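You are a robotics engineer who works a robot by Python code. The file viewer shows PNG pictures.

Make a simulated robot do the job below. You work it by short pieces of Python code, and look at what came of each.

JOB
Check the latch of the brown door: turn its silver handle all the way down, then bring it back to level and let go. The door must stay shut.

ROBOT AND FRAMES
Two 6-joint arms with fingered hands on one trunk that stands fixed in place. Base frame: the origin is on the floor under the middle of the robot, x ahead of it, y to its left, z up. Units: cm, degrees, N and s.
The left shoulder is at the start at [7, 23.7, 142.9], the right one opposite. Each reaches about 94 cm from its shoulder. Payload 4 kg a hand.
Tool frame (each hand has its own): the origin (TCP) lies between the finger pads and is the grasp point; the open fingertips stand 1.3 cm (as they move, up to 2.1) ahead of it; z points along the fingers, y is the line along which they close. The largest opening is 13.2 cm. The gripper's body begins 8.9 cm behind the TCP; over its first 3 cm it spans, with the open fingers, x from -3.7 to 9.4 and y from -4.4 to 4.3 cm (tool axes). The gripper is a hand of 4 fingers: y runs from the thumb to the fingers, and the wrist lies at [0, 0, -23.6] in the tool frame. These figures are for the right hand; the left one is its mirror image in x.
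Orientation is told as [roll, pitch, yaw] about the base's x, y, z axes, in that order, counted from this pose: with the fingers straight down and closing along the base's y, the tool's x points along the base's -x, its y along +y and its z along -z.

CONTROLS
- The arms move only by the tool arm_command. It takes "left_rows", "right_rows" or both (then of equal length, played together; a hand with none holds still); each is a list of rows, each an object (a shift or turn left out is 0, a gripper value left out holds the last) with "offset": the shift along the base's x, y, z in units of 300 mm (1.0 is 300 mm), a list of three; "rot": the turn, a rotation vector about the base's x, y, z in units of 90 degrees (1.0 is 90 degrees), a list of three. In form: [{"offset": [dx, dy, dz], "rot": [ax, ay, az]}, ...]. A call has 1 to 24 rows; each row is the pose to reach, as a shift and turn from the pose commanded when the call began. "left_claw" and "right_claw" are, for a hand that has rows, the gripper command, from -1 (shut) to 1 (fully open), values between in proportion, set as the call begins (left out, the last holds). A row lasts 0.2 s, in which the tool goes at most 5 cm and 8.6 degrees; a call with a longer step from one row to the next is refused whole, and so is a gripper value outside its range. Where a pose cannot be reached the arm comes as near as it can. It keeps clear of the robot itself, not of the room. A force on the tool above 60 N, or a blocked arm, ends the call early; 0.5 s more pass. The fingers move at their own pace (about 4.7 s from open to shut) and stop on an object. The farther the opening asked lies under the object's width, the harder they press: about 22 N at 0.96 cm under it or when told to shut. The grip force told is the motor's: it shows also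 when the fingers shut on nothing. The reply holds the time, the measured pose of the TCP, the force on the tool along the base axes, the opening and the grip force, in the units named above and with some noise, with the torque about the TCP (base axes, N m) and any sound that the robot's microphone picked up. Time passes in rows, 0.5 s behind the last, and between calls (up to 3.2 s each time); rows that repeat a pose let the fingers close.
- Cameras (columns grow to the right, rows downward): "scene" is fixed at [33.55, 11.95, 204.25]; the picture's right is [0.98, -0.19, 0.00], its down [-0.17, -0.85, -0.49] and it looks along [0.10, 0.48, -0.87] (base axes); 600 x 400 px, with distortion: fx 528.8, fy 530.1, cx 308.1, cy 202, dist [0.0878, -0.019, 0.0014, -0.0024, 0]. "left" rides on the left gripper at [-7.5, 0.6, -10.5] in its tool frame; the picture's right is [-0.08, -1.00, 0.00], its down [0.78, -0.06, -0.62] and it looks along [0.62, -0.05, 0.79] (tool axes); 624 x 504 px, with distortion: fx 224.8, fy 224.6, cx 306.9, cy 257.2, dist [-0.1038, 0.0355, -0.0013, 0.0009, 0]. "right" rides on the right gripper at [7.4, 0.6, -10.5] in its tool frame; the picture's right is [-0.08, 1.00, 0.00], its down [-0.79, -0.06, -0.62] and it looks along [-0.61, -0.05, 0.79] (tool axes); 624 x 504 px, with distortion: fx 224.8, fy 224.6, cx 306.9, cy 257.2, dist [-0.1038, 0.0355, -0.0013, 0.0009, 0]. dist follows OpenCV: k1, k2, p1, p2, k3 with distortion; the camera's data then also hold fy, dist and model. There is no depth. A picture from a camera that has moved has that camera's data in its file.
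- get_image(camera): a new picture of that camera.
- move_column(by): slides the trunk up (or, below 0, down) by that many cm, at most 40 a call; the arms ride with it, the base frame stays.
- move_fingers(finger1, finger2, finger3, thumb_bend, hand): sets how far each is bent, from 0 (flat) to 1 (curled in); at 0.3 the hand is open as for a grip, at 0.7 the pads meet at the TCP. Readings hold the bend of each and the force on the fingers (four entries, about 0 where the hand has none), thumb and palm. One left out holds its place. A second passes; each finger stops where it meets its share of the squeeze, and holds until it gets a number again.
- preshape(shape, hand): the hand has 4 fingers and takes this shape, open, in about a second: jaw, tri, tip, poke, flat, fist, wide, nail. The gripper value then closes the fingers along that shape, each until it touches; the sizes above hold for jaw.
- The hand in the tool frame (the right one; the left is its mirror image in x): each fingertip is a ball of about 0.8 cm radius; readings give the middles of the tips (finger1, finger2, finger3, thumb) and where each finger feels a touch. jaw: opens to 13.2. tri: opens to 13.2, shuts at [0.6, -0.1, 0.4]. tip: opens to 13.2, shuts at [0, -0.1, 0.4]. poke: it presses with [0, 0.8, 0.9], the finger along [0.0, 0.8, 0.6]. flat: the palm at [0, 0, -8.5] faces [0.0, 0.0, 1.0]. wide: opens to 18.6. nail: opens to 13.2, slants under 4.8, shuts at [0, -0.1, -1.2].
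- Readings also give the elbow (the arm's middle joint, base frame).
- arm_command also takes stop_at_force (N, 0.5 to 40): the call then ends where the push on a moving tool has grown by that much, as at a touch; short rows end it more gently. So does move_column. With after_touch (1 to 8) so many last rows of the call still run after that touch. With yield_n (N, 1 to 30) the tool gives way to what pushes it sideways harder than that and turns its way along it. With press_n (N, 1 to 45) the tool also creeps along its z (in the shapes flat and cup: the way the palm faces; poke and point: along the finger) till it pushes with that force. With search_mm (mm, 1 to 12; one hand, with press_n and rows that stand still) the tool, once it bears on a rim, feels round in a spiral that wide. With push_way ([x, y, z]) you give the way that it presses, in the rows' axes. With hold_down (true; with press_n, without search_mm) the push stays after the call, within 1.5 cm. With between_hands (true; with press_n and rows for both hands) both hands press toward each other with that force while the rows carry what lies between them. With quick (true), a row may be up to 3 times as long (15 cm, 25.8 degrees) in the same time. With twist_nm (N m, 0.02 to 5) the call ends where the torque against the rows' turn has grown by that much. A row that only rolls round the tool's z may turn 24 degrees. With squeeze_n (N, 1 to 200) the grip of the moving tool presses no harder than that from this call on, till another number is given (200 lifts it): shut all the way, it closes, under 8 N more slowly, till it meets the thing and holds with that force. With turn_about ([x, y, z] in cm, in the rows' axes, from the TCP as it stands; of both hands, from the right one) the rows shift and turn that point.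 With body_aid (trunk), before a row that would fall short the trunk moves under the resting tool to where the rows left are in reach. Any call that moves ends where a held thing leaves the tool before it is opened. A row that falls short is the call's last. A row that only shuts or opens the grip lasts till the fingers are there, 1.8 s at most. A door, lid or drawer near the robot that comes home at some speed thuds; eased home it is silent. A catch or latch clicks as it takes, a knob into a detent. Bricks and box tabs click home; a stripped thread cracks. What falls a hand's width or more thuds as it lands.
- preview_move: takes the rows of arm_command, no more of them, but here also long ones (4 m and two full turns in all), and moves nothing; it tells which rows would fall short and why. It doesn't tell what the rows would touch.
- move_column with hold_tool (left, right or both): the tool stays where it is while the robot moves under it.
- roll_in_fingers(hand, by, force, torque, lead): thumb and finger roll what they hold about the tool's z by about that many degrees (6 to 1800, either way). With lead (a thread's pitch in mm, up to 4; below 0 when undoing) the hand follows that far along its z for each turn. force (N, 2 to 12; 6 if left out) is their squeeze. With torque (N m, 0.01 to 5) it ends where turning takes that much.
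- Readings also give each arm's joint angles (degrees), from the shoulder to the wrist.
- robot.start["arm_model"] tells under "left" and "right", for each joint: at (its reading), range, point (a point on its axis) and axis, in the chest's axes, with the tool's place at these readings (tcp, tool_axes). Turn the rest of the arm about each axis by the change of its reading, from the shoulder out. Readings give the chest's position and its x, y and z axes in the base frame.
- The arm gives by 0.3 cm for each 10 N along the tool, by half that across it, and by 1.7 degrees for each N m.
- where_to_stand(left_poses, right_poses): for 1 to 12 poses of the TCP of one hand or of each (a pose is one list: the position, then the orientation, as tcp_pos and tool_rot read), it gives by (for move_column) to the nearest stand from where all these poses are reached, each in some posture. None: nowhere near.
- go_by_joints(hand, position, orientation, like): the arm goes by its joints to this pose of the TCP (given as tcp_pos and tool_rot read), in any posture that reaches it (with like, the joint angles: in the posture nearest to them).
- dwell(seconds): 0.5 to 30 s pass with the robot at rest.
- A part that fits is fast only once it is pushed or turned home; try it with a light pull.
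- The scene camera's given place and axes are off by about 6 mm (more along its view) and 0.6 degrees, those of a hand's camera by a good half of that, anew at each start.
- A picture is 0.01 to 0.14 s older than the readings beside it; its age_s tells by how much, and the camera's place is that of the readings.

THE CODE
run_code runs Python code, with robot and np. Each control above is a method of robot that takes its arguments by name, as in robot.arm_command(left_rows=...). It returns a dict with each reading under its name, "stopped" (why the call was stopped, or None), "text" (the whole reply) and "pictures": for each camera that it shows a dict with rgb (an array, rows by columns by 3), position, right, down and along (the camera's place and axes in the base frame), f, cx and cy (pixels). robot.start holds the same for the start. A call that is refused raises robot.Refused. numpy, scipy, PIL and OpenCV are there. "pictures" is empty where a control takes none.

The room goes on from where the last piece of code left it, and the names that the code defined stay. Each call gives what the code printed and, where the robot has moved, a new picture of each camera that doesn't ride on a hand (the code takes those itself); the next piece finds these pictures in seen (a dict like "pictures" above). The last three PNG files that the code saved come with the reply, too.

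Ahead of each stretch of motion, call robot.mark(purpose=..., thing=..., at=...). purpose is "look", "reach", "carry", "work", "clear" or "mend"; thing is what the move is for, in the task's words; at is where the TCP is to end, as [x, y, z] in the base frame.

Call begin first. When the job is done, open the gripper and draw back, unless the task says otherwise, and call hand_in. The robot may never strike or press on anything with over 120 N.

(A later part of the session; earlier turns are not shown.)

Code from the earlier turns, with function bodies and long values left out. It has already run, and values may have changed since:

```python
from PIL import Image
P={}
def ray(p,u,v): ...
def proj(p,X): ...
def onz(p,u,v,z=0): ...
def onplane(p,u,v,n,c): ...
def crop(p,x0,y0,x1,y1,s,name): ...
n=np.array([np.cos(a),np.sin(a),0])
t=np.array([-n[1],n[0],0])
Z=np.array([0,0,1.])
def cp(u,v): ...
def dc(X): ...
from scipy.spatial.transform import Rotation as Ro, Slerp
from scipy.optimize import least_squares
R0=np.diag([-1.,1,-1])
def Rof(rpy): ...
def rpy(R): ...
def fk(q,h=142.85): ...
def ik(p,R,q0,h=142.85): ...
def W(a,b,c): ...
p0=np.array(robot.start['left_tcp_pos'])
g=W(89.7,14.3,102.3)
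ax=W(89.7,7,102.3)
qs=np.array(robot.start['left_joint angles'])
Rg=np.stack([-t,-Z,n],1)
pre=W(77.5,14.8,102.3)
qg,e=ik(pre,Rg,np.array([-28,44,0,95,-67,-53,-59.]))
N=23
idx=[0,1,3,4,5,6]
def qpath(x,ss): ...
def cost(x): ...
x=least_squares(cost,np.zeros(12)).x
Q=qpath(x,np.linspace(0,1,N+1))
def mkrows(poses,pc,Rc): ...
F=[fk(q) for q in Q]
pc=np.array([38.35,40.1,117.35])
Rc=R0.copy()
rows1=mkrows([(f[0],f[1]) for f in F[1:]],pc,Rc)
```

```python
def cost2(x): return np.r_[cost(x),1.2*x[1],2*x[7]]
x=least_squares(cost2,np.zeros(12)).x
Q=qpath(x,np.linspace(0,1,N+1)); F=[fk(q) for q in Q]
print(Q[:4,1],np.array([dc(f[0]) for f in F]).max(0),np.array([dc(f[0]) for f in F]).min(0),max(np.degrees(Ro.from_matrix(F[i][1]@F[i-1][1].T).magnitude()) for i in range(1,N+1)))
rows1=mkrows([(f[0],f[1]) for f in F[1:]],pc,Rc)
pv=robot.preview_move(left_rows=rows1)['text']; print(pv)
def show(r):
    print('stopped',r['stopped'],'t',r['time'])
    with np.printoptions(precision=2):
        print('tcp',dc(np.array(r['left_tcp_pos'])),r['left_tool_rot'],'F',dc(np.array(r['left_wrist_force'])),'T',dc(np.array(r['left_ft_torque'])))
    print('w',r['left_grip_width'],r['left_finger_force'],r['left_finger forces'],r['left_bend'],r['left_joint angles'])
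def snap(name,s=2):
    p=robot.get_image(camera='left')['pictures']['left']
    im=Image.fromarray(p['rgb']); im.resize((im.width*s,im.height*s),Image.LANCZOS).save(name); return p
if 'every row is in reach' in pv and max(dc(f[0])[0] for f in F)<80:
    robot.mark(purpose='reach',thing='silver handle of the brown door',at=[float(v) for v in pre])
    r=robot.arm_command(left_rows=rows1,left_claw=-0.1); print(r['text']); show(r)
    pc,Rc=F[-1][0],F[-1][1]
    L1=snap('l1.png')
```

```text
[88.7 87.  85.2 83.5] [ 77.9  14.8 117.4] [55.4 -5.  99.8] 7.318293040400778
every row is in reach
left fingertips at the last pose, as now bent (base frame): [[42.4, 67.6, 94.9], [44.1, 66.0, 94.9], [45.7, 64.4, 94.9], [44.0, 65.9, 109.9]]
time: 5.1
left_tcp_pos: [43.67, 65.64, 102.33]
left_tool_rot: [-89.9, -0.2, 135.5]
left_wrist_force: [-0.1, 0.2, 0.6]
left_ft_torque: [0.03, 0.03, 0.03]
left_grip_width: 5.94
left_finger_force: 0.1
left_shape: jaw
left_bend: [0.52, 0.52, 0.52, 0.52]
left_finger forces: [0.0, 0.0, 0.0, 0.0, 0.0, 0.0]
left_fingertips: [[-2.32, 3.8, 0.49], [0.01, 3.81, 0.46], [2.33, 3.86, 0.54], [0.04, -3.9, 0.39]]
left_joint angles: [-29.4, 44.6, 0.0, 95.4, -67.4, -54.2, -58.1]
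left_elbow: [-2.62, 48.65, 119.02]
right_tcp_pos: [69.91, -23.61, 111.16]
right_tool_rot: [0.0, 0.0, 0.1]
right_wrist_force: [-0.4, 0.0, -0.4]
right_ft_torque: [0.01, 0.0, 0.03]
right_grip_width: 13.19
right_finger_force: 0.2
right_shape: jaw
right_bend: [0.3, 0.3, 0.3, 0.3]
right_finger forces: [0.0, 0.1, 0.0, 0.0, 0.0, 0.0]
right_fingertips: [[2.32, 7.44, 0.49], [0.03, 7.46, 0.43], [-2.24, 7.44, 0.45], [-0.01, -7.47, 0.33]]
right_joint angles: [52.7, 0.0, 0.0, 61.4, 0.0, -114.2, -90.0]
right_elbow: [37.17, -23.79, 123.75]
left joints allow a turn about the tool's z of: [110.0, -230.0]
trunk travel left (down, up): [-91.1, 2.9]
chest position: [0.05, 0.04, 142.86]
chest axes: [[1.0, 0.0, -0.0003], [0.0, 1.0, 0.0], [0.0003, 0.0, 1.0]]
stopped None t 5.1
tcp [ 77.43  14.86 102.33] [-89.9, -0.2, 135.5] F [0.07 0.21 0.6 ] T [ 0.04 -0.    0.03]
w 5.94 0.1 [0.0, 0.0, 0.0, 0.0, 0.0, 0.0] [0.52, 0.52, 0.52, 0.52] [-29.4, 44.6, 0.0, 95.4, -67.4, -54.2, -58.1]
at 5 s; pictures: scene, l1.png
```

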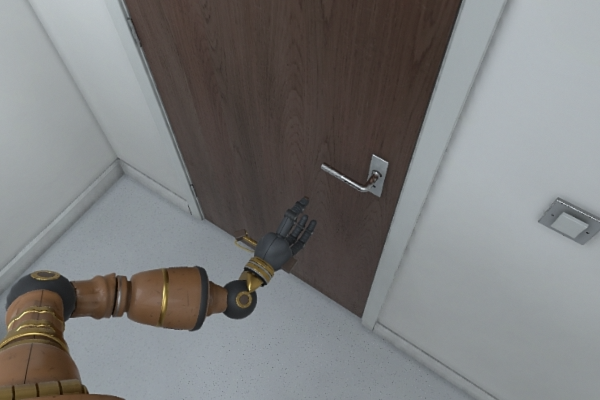

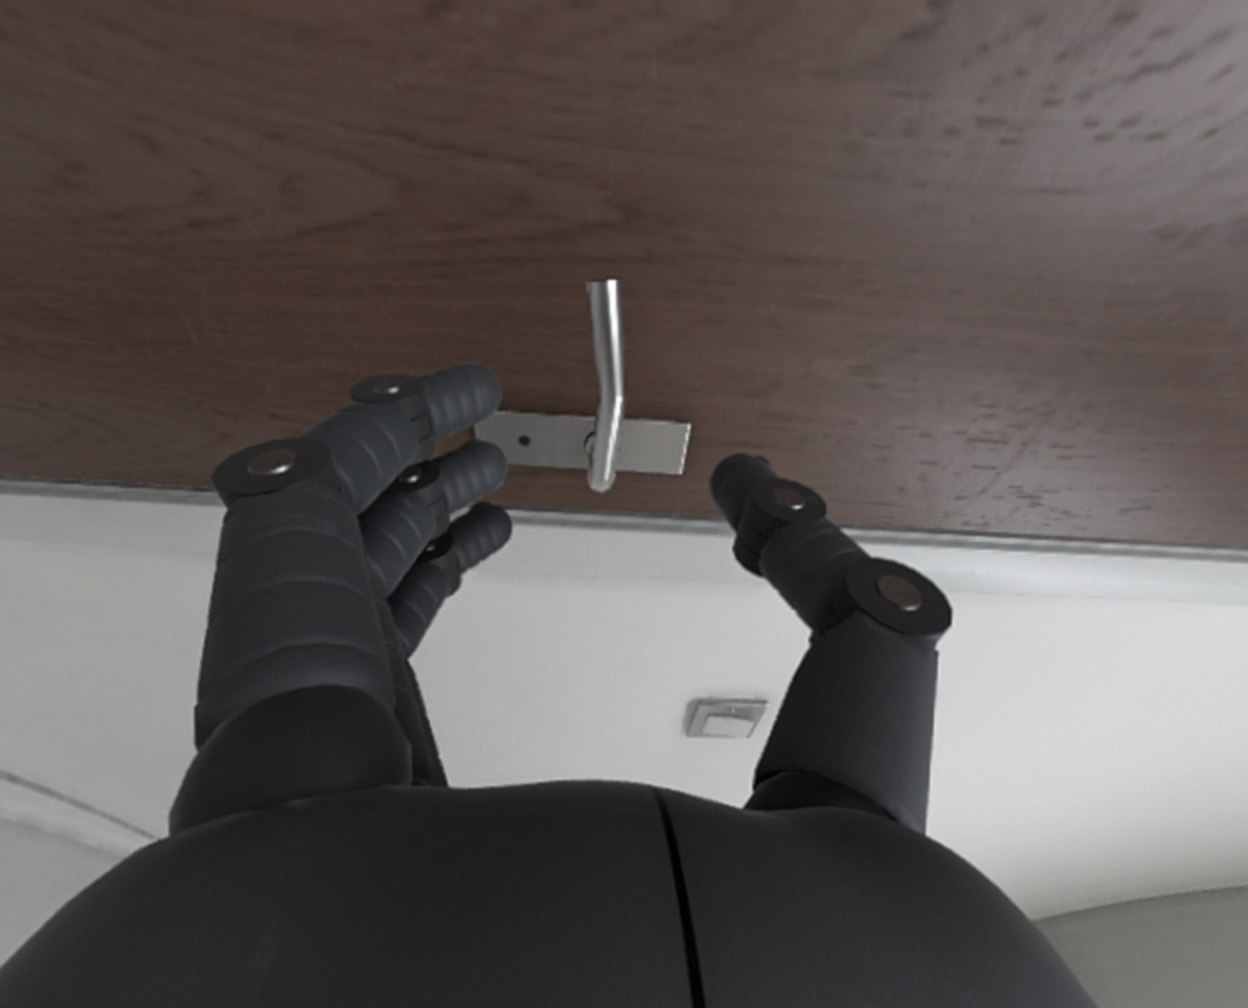

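```python
def avg(c,k=6):
    ps=[robot.get_image(camera=c)['pictures'][c] for _ in range(k)]
    p=dict(ps[0]); p['rgb']=np.mean([a['rgb'] for a in ps],0).round().astype(np.uint8)
    for key in ['position','right','down','along']: p[key]=np.mean([a[key] for a in ps],0)
    return p
L1=avg('left');S1=avg('scene')
crop(L1,230,130,360,260,8,'c.png')
crop(S1,275,140,405,250,8,'c2.png')
```

```text
at 5 s; pictures: c.png, c2.png
```

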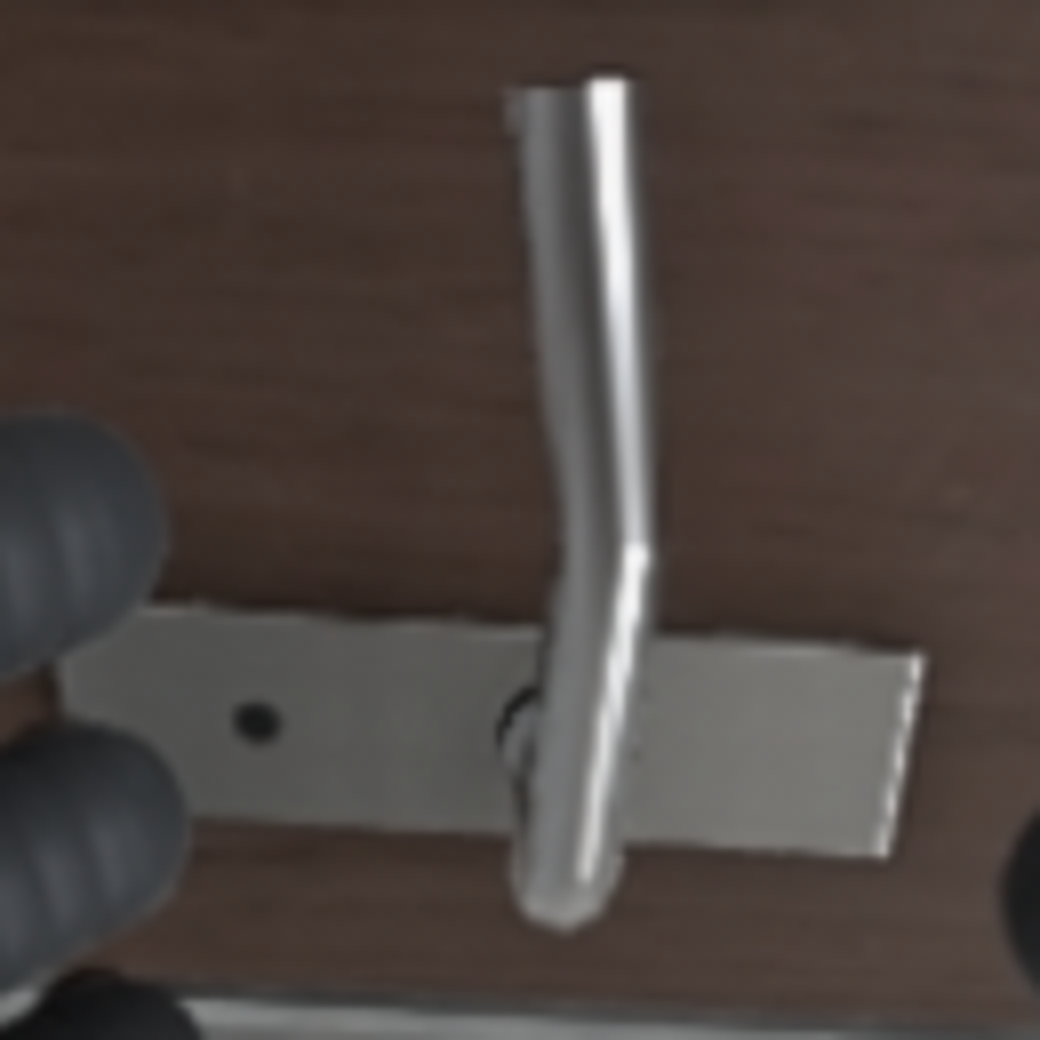

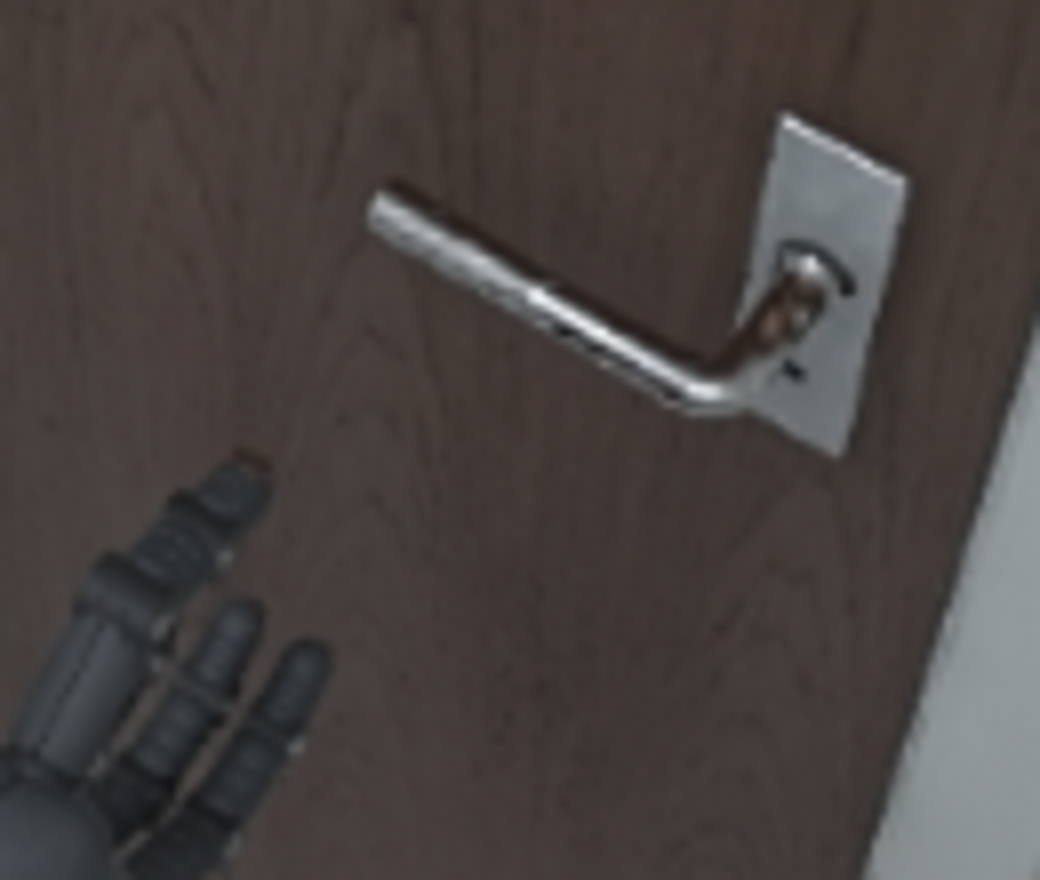

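```python
np.set_printoptions(precision=2)
def tri(obs):
    A=np.zeros((3,3));b=np.zeros(3);rs=[ray(p,*uv) for p,uv in obs]
    for o,d in rs: Mx=np.eye(3)-np.outer(d,d);A+=Mx;b+=Mx@o
    X=np.linalg.solve(A,b); return X,[np.linalg.norm(np.cross(X-o,d)) for o,d in rs]
lc=lambda u,v:(230+u/8-.5,130+v/8-.5); sc=lambda u,v:(275+u/8-.5,140+v/8-.5)
Rm=Rof(r['left_tool_rot']);tips=np.array(r['left_tcp_pos'])+np.array(r['left_fingertips'])@Rm.T
print('scene tips',(proj(S1,tips)+.5-[275,140])*8)
print('left tips (x2)',(proj(L1,tips)+.5)*2)
feat={'tl':((922,655),(785,114)),'tr':((886,857),(908,180)),'key':((257,722),(792,372)),'tip':((570,85),(380,205)),'kink':((610,550),(540,303)),'bend':((566,885),(708,388))}
for k,(a_,b_) in feat.items():
    X,e=tri([(L1,lc(*a_)),(S1,sc(*b_))]); print(k,dc(X),np.array(e),(proj(S1,X)+.5-[275,140])*8-b_)
print(dc(L1['position']))
```

```text
scene tips [[192.03 597.84]
 [260.2  639.15]
 [330.89 678.45]
 [260.31 507.37]]
left tips (x2) [[484.07 402.17]
 [490.87 476.77]
 [496.34 534.87]
 [749.69 495.59]]
tl [ 95.17   8.82 107.94] [0.2 0.2] [[4.1  6.11]]
tr [ 95.01   4.87 107.99] [0.29 0.29] [[4.94 9.45]]
key [94.7   6.95 96.53] [0.23 0.23] [[2.87 7.11]]
tip [ 90.19  18.5  101.46] [0.38 0.38] [[8.85 9.73]]
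kink [ 89.44  12.82 102.29] [0.23 0.23] [[4.27 6.86]]
bend [ 89.66   7.41 102.07] [0.32 0.32] [[ 4.24 10.58]]
[ 66.91  22.28 101.61]
at 5 s; pictures: none, as the robot has not moved
```

```python
def adj(p,x):
    q=dict(p);B=np.stack([p['right'],p['down'],p['along']],1)
    q['position']=p['position']+B@x[:3]
    B2=B@Ro.from_rotvec(np.radians(x[3:6])).as_matrix()
    q['right'],q['down'],q['along']=B2.T; return q
tl_obs=np.array([(474,390),(482,466),(490,526),(741,484)])/2-.5
ts_obs=np.array([sc(241,620),sc(310,661),sc(243,485)])
keys=list(feat)
X0=np.array([tri([(L1,lc(*feat[k][0])),(S1,sc(*feat[k][1]))])[0] for k in keys])
def res(x):
    Ls=adj(L1,x[:6]);Ss=adj(S1,x[6:12]);X=x[12:-2].reshape(-1,3);C=np.r_[x[-2:],0.5]
    o=[x[:3]/.25,x[3:6]/.25,x[6:9]/[.45,.45,.8],x[9:12]/.4,((proj(Ls,tips)-tl_obs)/1.5).ravel(),((proj(Ss,tips[1:])-ts_obs)/.6).ravel()]
    for i,k in enumerate(keys):
        w=1 if k in('tl','tr') else .5
        o+=[w*(proj(Ls,X[i])[0]-lc(*feat[k][0]))/.6,w*(proj(Ss,X[i])[0]-sc(*feat[k][1]))/.5]
    o+=[(proj(Ss,C)[0]-[361.5,318])/1,(proj(adj(P['left'],x[:6]),C)[0]-[245.5,23.3])/1]
    return np.concatenate(o)
s=least_squares(res,np.r_[np.zeros(12),X0.ravel(),66,68]);xc=s.x;print(xc[:12],s.cost)
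for k,X in zip(keys,xc[12:-2].reshape(-1,3)): print(k,dc(X))
Ls=adj(L1,xc[:6]);Ss=adj(S1,xc[6:12])
for k,uv in {'rose_low':(497,733),'plate_bottom':(58,700),'top mid':(903,758),'key':(257,722)}.items(): print(k,dc(onplane(Ls,*lc(*uv),n,94.8)))
print('rose scene',dc(onplane(Ss,*sc(812,288),n,94.4)))
for u,v in [(361.5,318),(205,219)]: print(dc(onz(Ss,u,v,.5)))
for u,v in [(245.5,23.3),(155.5,156.3)]: print(dc(onz(adj(P['left'],xc[:6]),u,v,.5)))
```

```text
[ 0.26  0.32  0.02  0.04 -0.09 -0.02  0.2   0.   -0.07 -0.26  0.15 -0.06] 3.9865297140835616
tl [ 94.99   8.35 108.08]
tr [ 94.84   4.35 108.13]
key [94.6   6.41 96.61]
tip [ 89.95  17.95 101.57]
kink [ 89.28  12.33 102.43]
bend [ 89.52   6.85 102.18]
rose_low [ 94.8    6.41 100.83]
plate_bottom [94.8   6.54 93.08]
top mid [ 94.8    6.46 108.07]
key [94.8   6.33 96.59]
rose scene [ 94.4    6.24 101.61]
[95.48  0.13  0.5 ]
[95.85 78.59  0.5 ]
[95.06  0.13  0.5 ]
[95.01 78.4   0.5 ]
at 5 s; pictures: none, as the robot has not moved
```

```python
def Rn(th): return Ro.from_rotvec(-n*np.radians(th)).as_matrix()
def go(poses,**kw):
    global pc,Rc
    r=robot.arm_command(left_rows=mkrows(poses,pc,Rc),**kw)
    if r['stopped'] is None: pc,Rc=poses[-1]
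    else: pc,Rc=np.array(r['left_tcp_pos']),Rof(r['left_tool_rot'])
    show(r)
    for l in r['text'].split('\n'):
        if not l.startswith(('left_tcp','left_tool','left_wrist','left_ft','left_grip','left_finger_','left_finger ','left_shape','left_bend','left_joint','left_elbow','right','chest','trunk','time')): print('  ',l)
    return r
g=W(89.4,14.4,102.1)
ss=[0.5-0.5*np.cos(np.pi*i/9) for i in range(1,10)]
robot.mark(purpose='reach',thing='silver handle of the brown door',at=[float(v) for v in g])
pa=pc.copy()
r=go([(pa+(g-pa)*s,Rn(4*s)@Rg) for s in ss],left_claw=-0.45)
L2=avg('left'); Image.fromarray(L2['rgb']).resize((1248,1008),Image.LANCZOS).save('l2.png')
print((proj(adj(L2,xc[:6]),xc[12:-2].reshape(-1,3))+.5)*2)
```

```text
stopped None t 7.5
tcp [ 89.43  14.4  101.96] [-89.9, 4.1, 135.4] F [ 0.07  0.21 -0.6 ] T [-0.01 -0.01 -0.01]
w 3.65 0.0 [0.1, 0.1, 0.1, 0.1, 0.0, 0.1] [0.59, 0.59, 0.59, 0.59] [-9.1, 43.0, 0.0, 72.9, -73.0, -38.7, -50.3]
   left_fingertips: [[-2.3, 2.65, 0.71], [0.03, 2.7, 0.6], [2.29, 2.67, 0.62], [0.08, -2.73, 0.28]]
   left joints allow a turn about the tool's z of: [120.0, -220.0]
[[716.77 538.67]
 [696.63 596.13]
 [475.53 547.56]
 [610.17 356.54]
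 [611.97 544.01]
 [586.21 641.16]]
at 7 s; pictures: scene, l2.png
```

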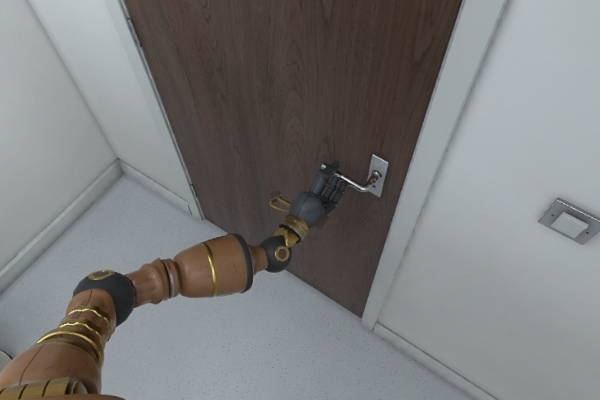

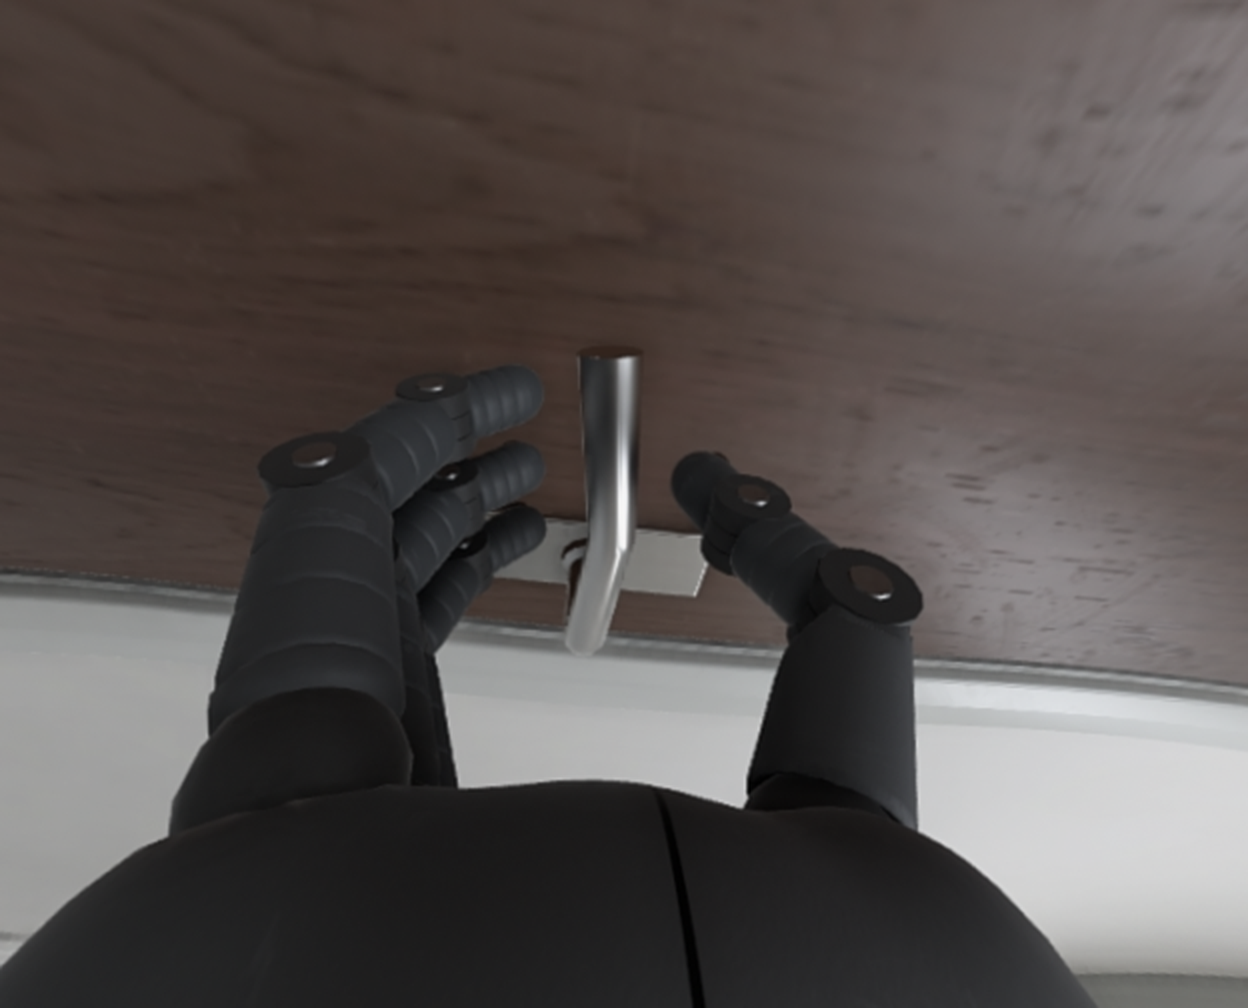

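```python
Ls2=adj(L2,xc[:6]); T={}
for k,uv in {'tip':(611,354),'kink':(612,548),'bend':(585,641),'tr':(697,597)}.items():
    X,e=tri([(Ls,lc(*feat[k][0])),(Ls2,np.array(uv)/2-.5)]); T[k]=dc(X); print(k,dc(X),np.array(e))
dn=0.4*T['tip'][0]+0.6*T['kink'][0]; print(dn)
if abs(dn-89.6)<0.35:
    robot.mark(purpose='reach',thing='silver handle of the brown door',at=[float(v) for v in g])
    r=go([(pc,Rc)],left_claw=-1)
    L3=snap('l3.png')
```

```text
tip [ 90.44  17.85 101.58] [0.03 0.03]
kink [ 88.89  12.52 102.42] [0.01 0.01]
bend [ 89.58   6.77 102.15] [0.01 0.01]
tr [ 94.73   4.41 108.1 ] [0.01 0.01]
89.5078221549002
stopped None t 9.8
tcp [ 89.4   14.43 101.92] [-89.8, 4.1, 135.6] F [-0.5  -0.21 -2.9 ] T [-0.06  0.09  0.08]
w 1.05 21.9 [9.4, 8.5, 7.3, 0.0, 19.8, 0.1] [0.66, 0.68, 0.69, 0.66] [-9.4, 43.1, 0.0, 73.3, -72.2, -38.8, -50.8]
   left_mean force: [0.36, 0.23, -0.24]
   left_fingertips: [[-2.37, 1.37, 0.56], [-0.03, 1.2, 0.57], [2.38, 1.01, 0.5], [-0.01, -1.66, 0.3]]
   left_touch: [[-2.27, 0.81, 0.6], [-0.13, 0.71, 0.48], [2.38, 0.48, 0.33], [0.01, -0.86, 0.34]]
   left joints allow a turn about the tool's z of: [120.0, -220.0]
at 10 s; pictures: scene, l3.png
```

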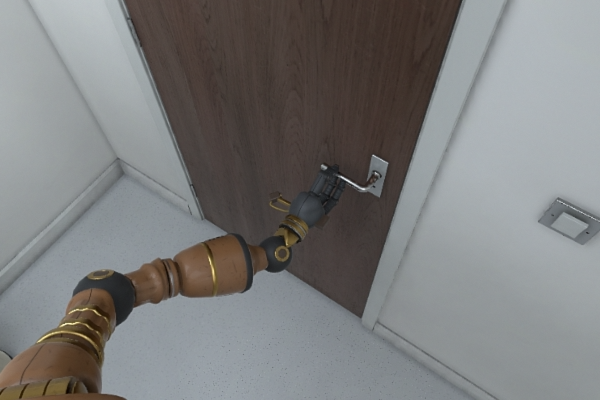

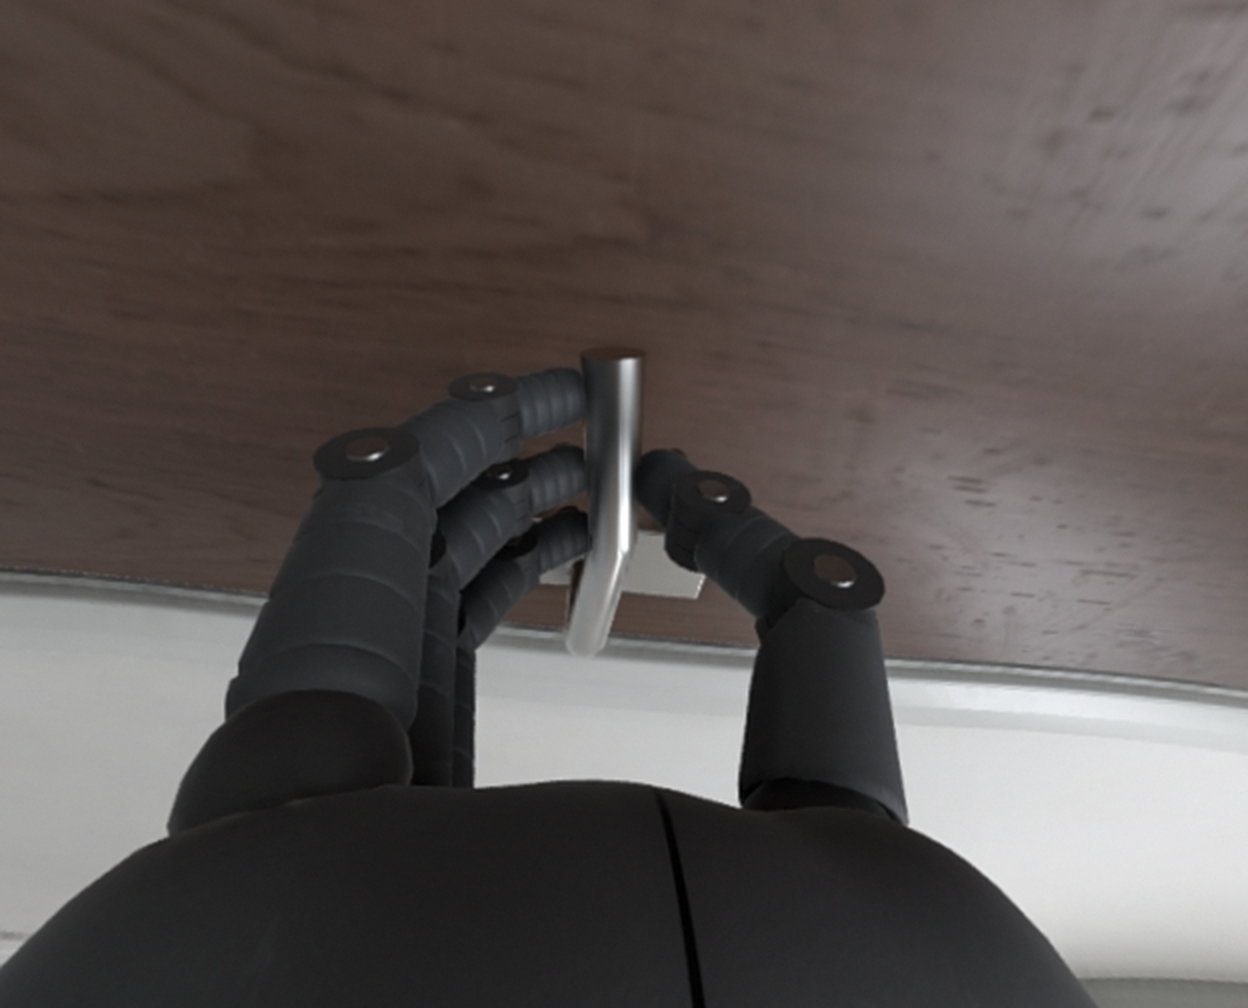

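```python
ax=W(89.4,6.4,102.1)
def hp(th,dn=0.1): return ax+Rn(th)@(g-ax)+n*dn*min(1,max(th,0)/10),Rn(th+4)@Rg
robot.mark(purpose='work',thing='silver handle of the brown door: turn it all the way down',at=[float(v) for v in hp(28)[0]])
r=go([hp(th) for th in np.arange(4,28.1,4)],stop_at_force=25)
L4=snap('l4.png')
crop(robot.get_image(camera='scene')['pictures']['scene'],275,140,405,250,8,'c2.png')
```

```text
stopped None t 11.9
tcp [89.4  13.62 98.33] [-90.0, 32.0, 135.7] F [1.38 4.73 1.2 ] T [0.05 0.01 0.01]
w 1.08 21.4 [7.0, 6.7, 6.2, 0.0, 23.8, 0.1] [0.67, 0.68, 0.69, 0.66] [-4.3, 37.8, 0.0, 64.7, -84.1, -36.8, -15.8]
   left_fingertips: [[-2.33, 1.29, 0.43], [-0.01, 1.06, 0.49], [2.38, 1.01, 0.5], [-0.01, -1.66, 0.3]]
   left_touch: [[-2.29, 0.68, 0.51], [0.04, 0.68, 0.42], [2.37, 0.51, 0.29], [-0.03, -0.98, 0.34]]
   left joints allow a turn about the tool's z of: [150.0, -180.0]
at 12 s; pictures: scene, l4.png, c2.png
```

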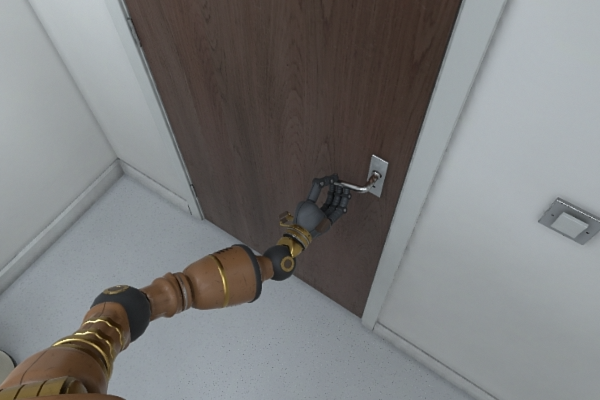

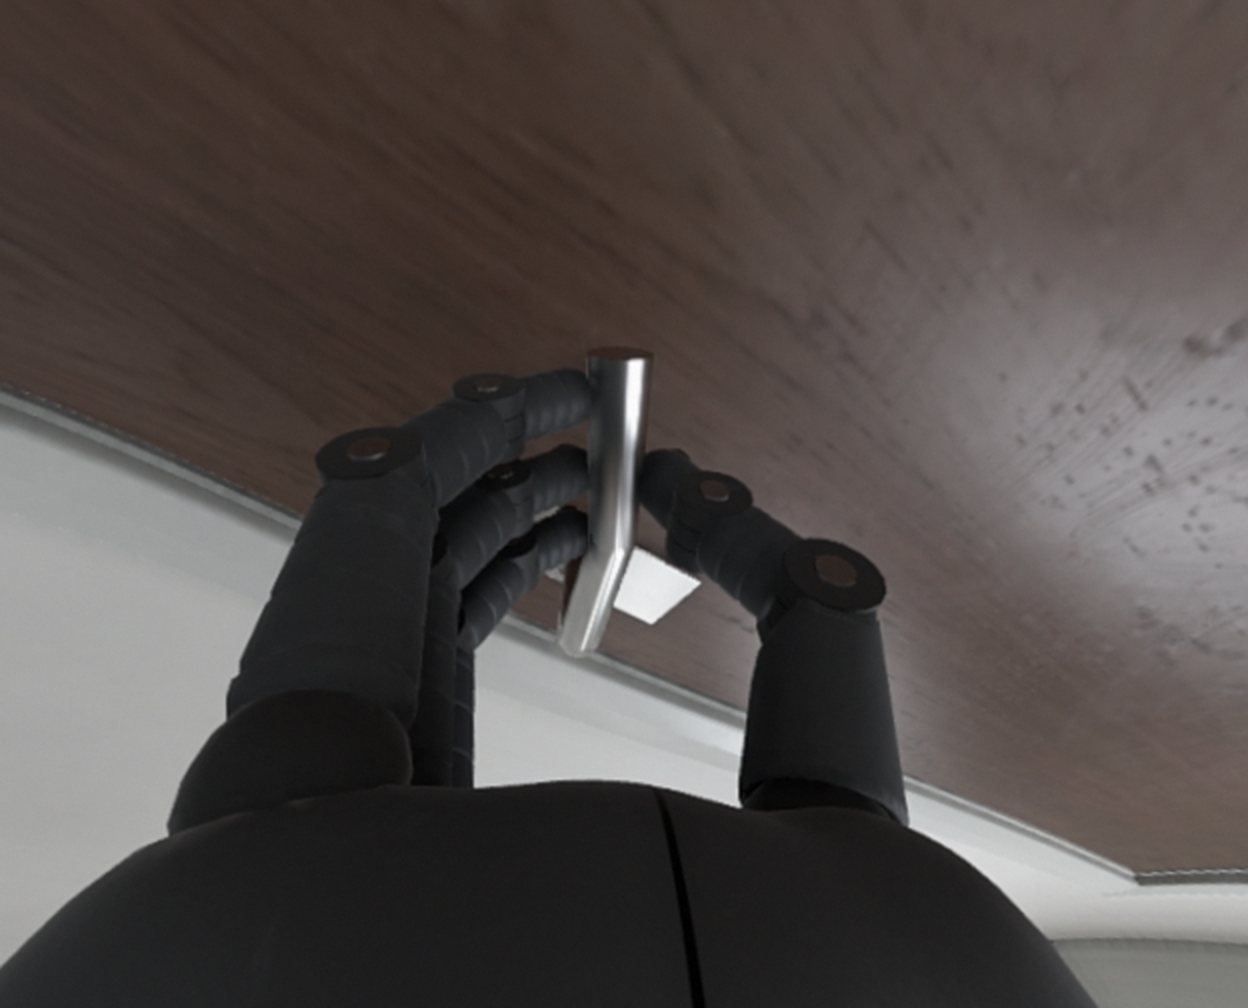

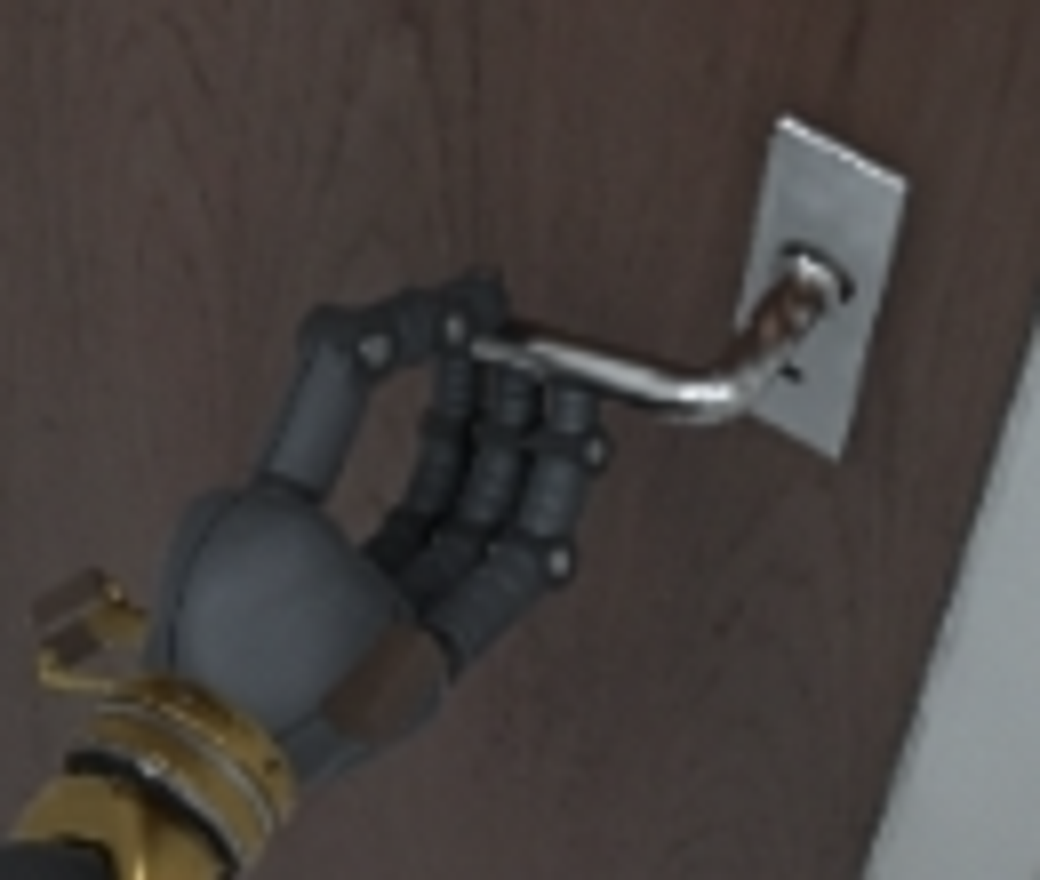

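```python
robot.mark(purpose='work',thing='silver handle of the brown door: turn it all the way down',at=[float(v) for v in hp(45,0.25)[0]])
r=go([hp(th,0.25) for th in np.arange(30.5,66,2.5)],stop_at_force=12)
def ang(r):
    v=dc(np.array(r['left_tcp_pos'])-ax); th=np.degrees(np.arctan2(-v[2],v[1])); Fv=np.array(r['left_wrist_force'])
    print('angle',round(th,1),'radius',round(np.hypot(v[1],v[2]),2),'F tang',round(Fv@(Rn(th)@Z),1),'F rad',round(Fv@(Rn(th)@t),1)); return th
th=ang(r)
L5=snap('l5.png')
crop(avg('scene'),275,140,405,250,8,'c2.png')
```

```text
stopped stopped in row 10 (left hand): the force on the tool changed by as much as was asked; the commanded pose now lies on the row's line, as far along as the tool got t 14.3
tcp [89.45 12.29 96.69] [-91.0, 50.9, 135.4] F [-3.28  4.91  4.  ] T [0.22 0.01 0.07]
w 1.14 21.3 [2.7, 6.3, 8.7, 0.0, 23.3, 0.0] [0.7, 0.69, 0.69, 0.65] [0.0, 34.3, 0.0, 58.6, -91.9, -37.0, 7.6]
   left_fingertips: [[-2.26, 0.96, 0.31], [-0.03, 0.91, 0.55], [2.38, 1.01, 0.5], [0.03, -1.81, 0.4]]
   left_touch: [[-2.21, 0.28, 0.54], [-0.04, 0.48, 0.41], [2.44, 0.52, 0.25], [0.02, -1.25, 0.3]]
   left joints allow a turn about the tool's z of: [180.0, -160.0]
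   stopped in row 10 (left hand): the force on the tool changed by as much as was asked; the commanded pose now lies on the row's line, as far along as the tool got
angle 42.6 radius 8.0 F tang 6.3 F rad 0.9
at 14 s; pictures: scene, l5.png, c2.png
```

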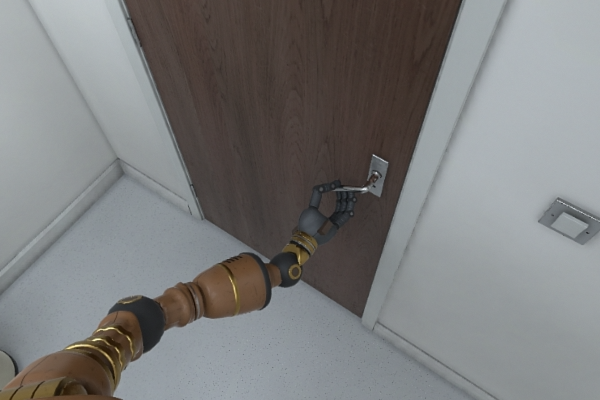

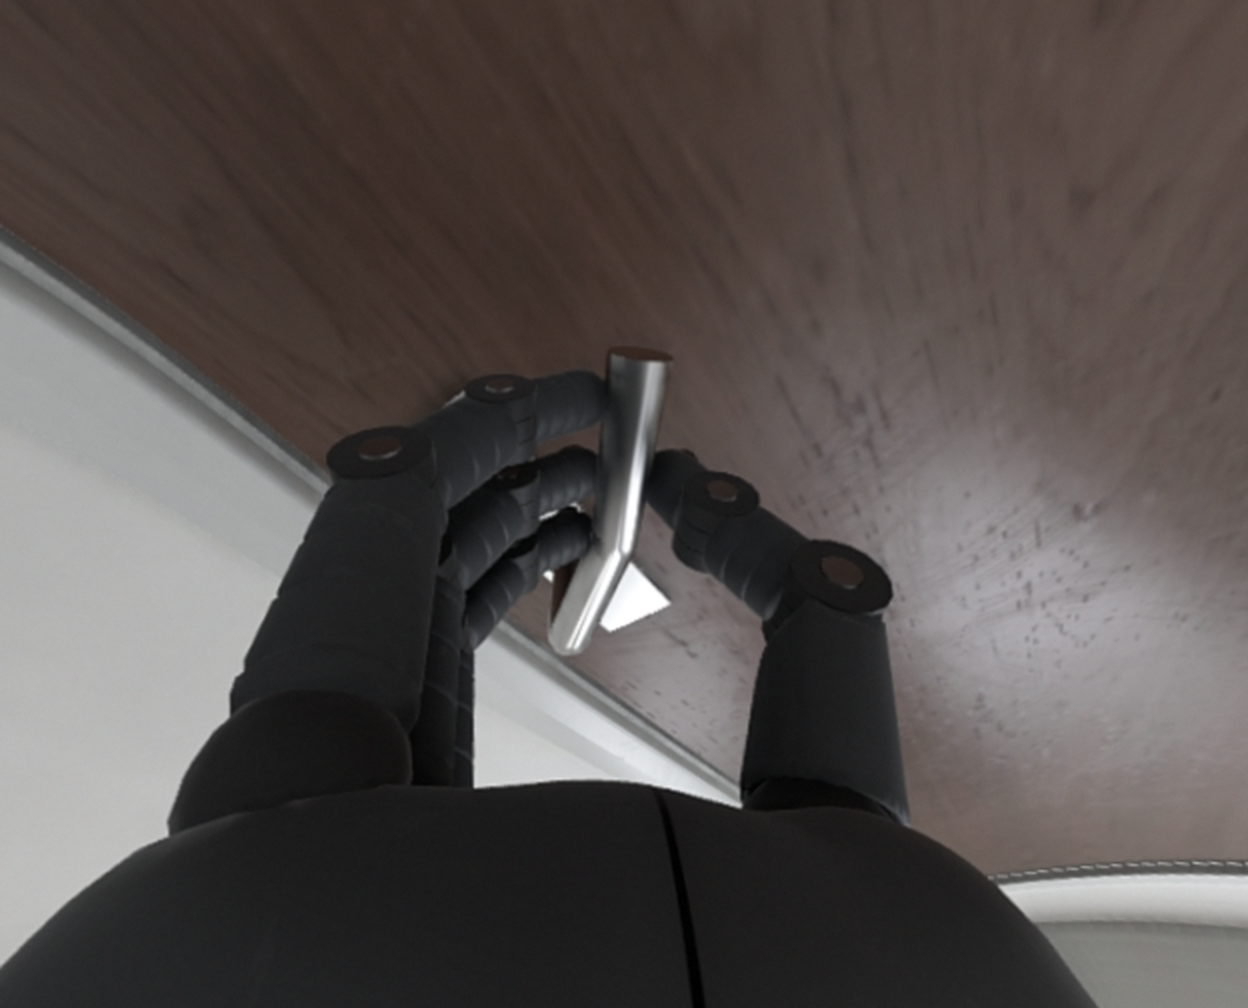

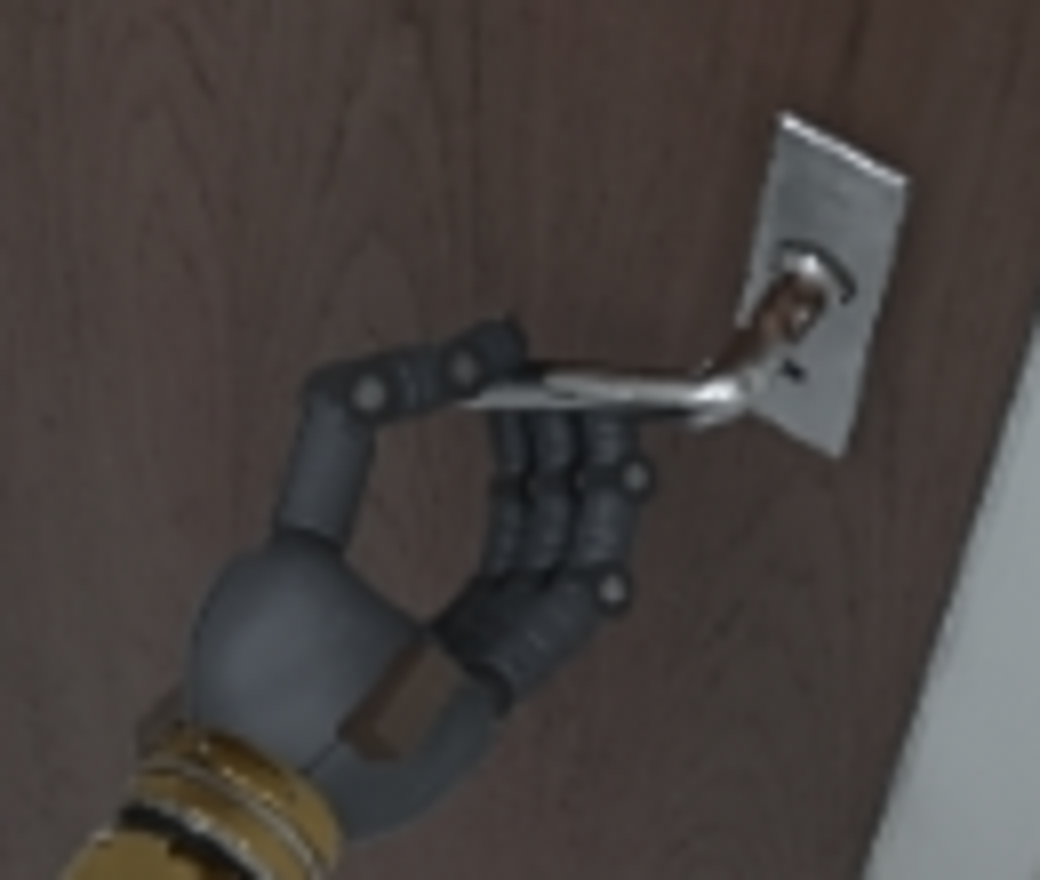

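```python
def lever(p,tip,bend):
    q=adj(p,xc[:6])
    A=dc(onplane(q,*(np.array(tip)/2-.5),n,89.8));B=dc(onplane(q,*(np.array(bend)/2-.5),n,89.6))
    print(A,B,'angle tip-bend',round(np.degrees(np.arctan2(B[2]-A[2],A[1]-B[1])),1),'tip-axis',round(np.degrees(np.arctan2(102.1-A[2],A[1]-6.4)),1))
lever(L2,(611,354),(585,641))
lever(L3,(613,354),(585,641))
lever(L4,(620,354),(579,640))
lever(L5,(641,355),(569,639))
```

```text
[ 89.8   18.07 101.58] [ 89.6    6.74 102.14] angle tip-bend 2.9 tip-axis 2.6
[ 89.8   18.12 101.54] [ 89.6    6.83 102.08] angle tip-bend 2.8 tip-axis 2.7
[89.8  16.79 96.48] [ 89.6    6.88 101.85] angle tip-bend 28.5 tip-axis 28.4
[89.8  15.19 94.09] [ 89.6    6.98 101.72] angle tip-bend 42.9 tip-axis 42.3
at 14 s; pictures: none, as the robot has not moved
```

```python
robot.mark(purpose='work',thing='silver handle of the brown door: press it home against its stop',at=[float(v) for v in hp(47,0.2)[0]])
r=go([(hp(a_,0.2)[0],hp(47)[1]) for a_ in (45,47)],stop_at_force=20)
th=ang(r)
L6=snap('l6.png')
S6=avg('scene');crop(S6,275,140,405,250,8,'c2.png')
```

```text
stopped None t 15.2
tcp [89.56 12.3  96.85] [-90.9, 50.9, 135.3] F [-8.17 11.74 11.5 ] T [ 0.15 -0.07  0.14]
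w 1.13 22.0 [3.8, 5.4, 6.6, 0.0, 29.5, 0.0] [0.7, 0.7, 0.69, 0.65] [0.6, 34.1, 0.0, 57.7, -92.9, -36.6, 8.3]
   left_fingertips: [[-2.29, 0.77, 0.44], [-0.02, 0.88, 0.39], [2.38, 1.01, 0.5], [0.05, -1.9, 0.47]]
   left_touch: [[-2.32, 0.15, 0.5], [0.0, 0.36, 0.35], [2.36, 0.5, 0.21], [0.0, -1.35, 0.22]]
   left joints allow a turn about the tool's z of: [180.0, -160.0]
angle 41.7 radius 7.9 F tang 16.4 F rad 1.1
at 15 s; pictures: scene, l6.png, c2.png
```

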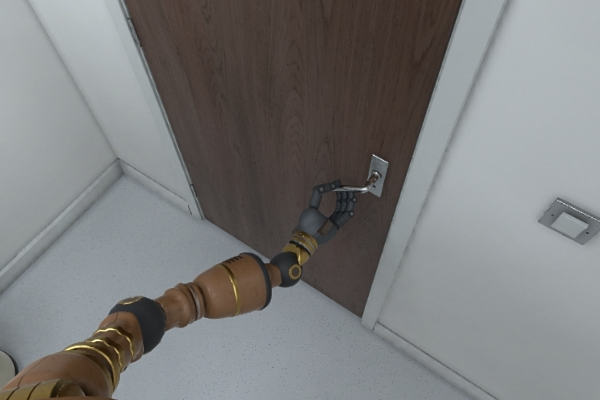

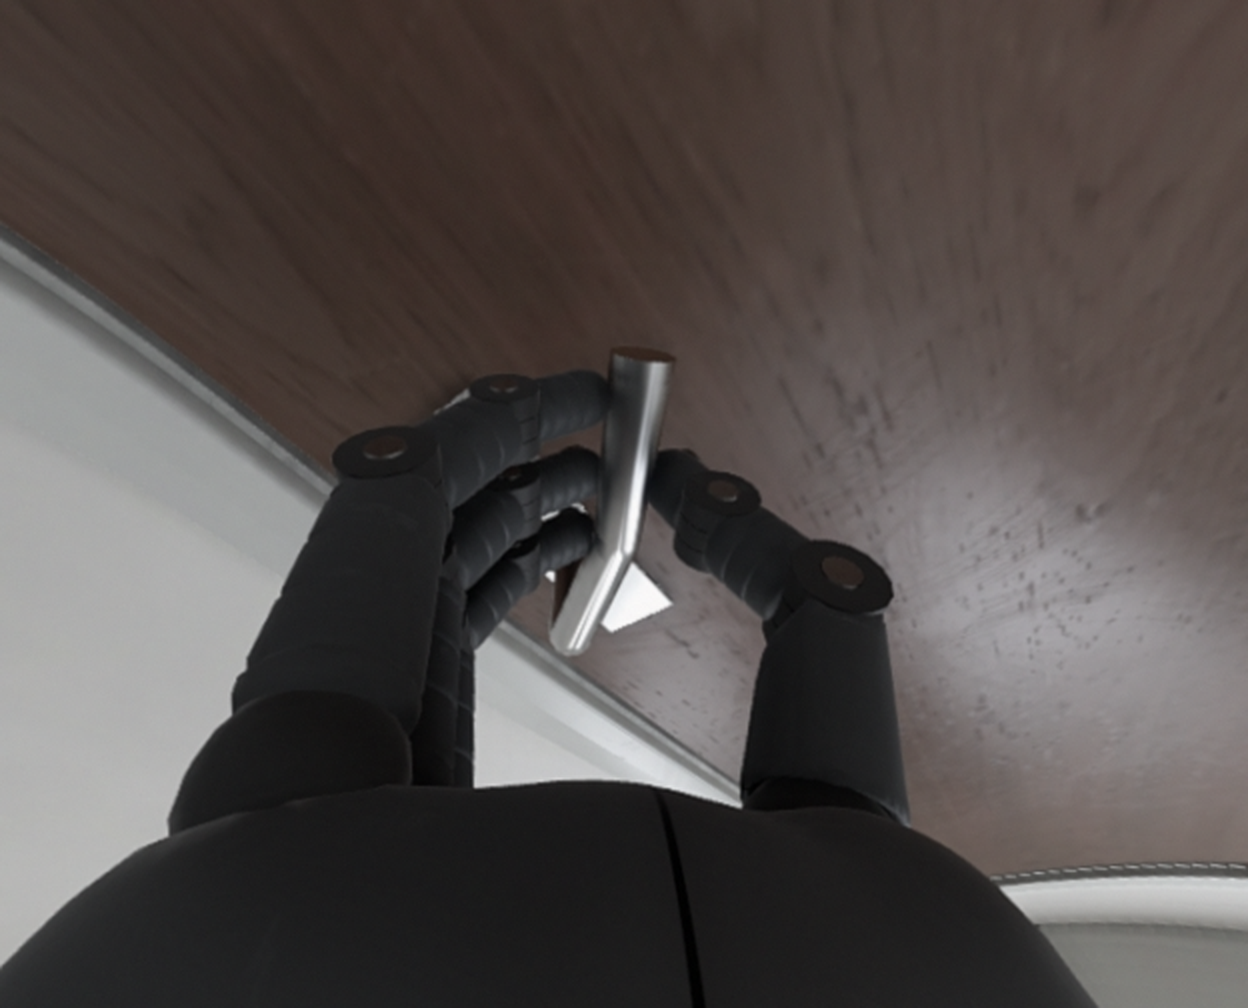

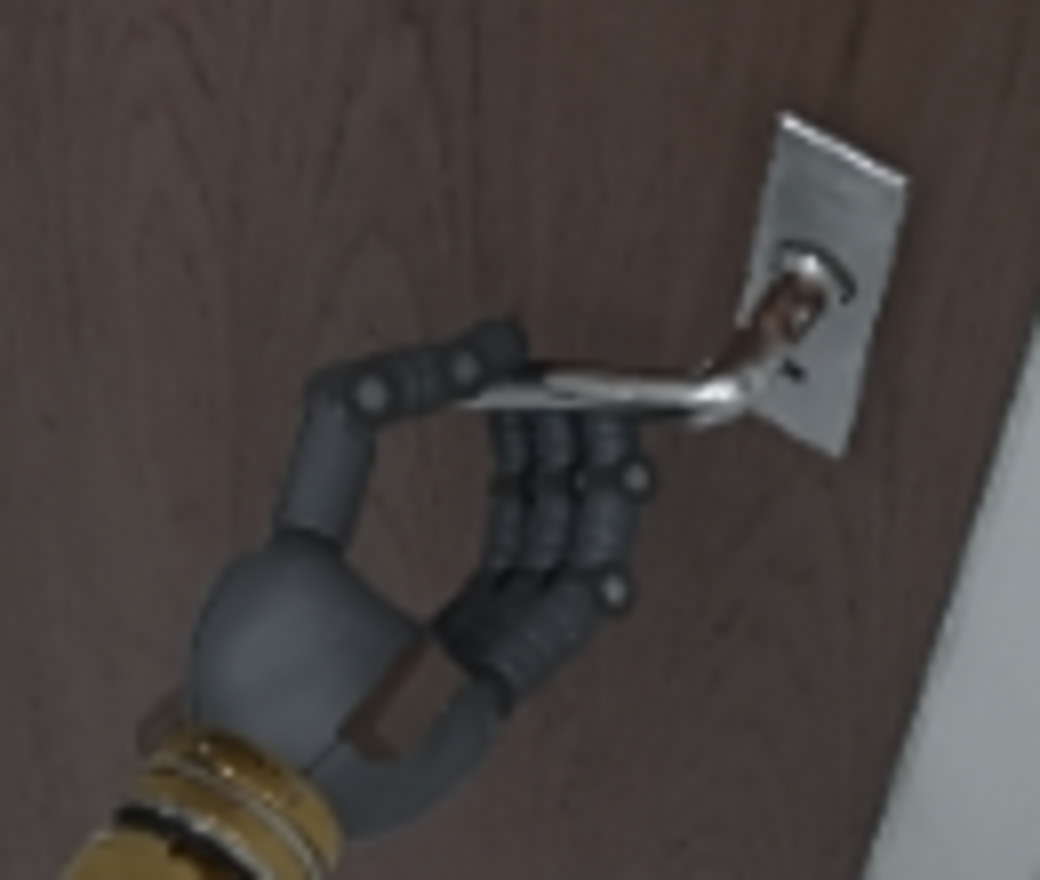

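```python
robot.mark(purpose='work',thing='silver handle of the brown door: bring it back to level',at=[float(v) for v in hp(0.5)[0]])
r=go([(hp(a_,0)[0]+0.08*n,hp(a_)[1]) for a_ in (43,38,33,28,23,18,13.5,9.5,6,3.5,1.5,0.5)])
th=ang(r)
L7=snap('l7.png')
S7=avg('scene');crop(S7,275,140,405,250,8,'c2.png')
```

```text
stopped None t 17.9
tcp [ 89.58  14.39 101.79] [-89.8, 5.6, 136.0] F [-2.44  3.77  0.8 ] T [-0.19 -0.01  0.02]
w 1.21 21.7 [8.2, 7.1, 5.3, 0.0, 21.9, 0.0] [0.68, 0.69, 0.7, 0.65] [-8.2, 42.4, 0.0, 72.1, -73.1, -38.4, -49.2]
   left_fingertips: [[-2.29, 1.1, 0.38], [0.09, 1.04, 0.42], [2.22, 0.95, 0.54], [0.05, -1.86, 0.26]]
   left_touch: [[-2.35, 0.63, 0.54], [0.04, 0.38, 0.3], [2.35, 0.37, 0.19], [0.01, -1.1, 0.28]]
   left joints allow a turn about the tool's z of: [120.0, -220.0]
   heard: thud
angle 2.2 radius 8.0 F tang 0.9 F rad 3.7
at 18 s; pictures: scene, l7.png, c2.png
```

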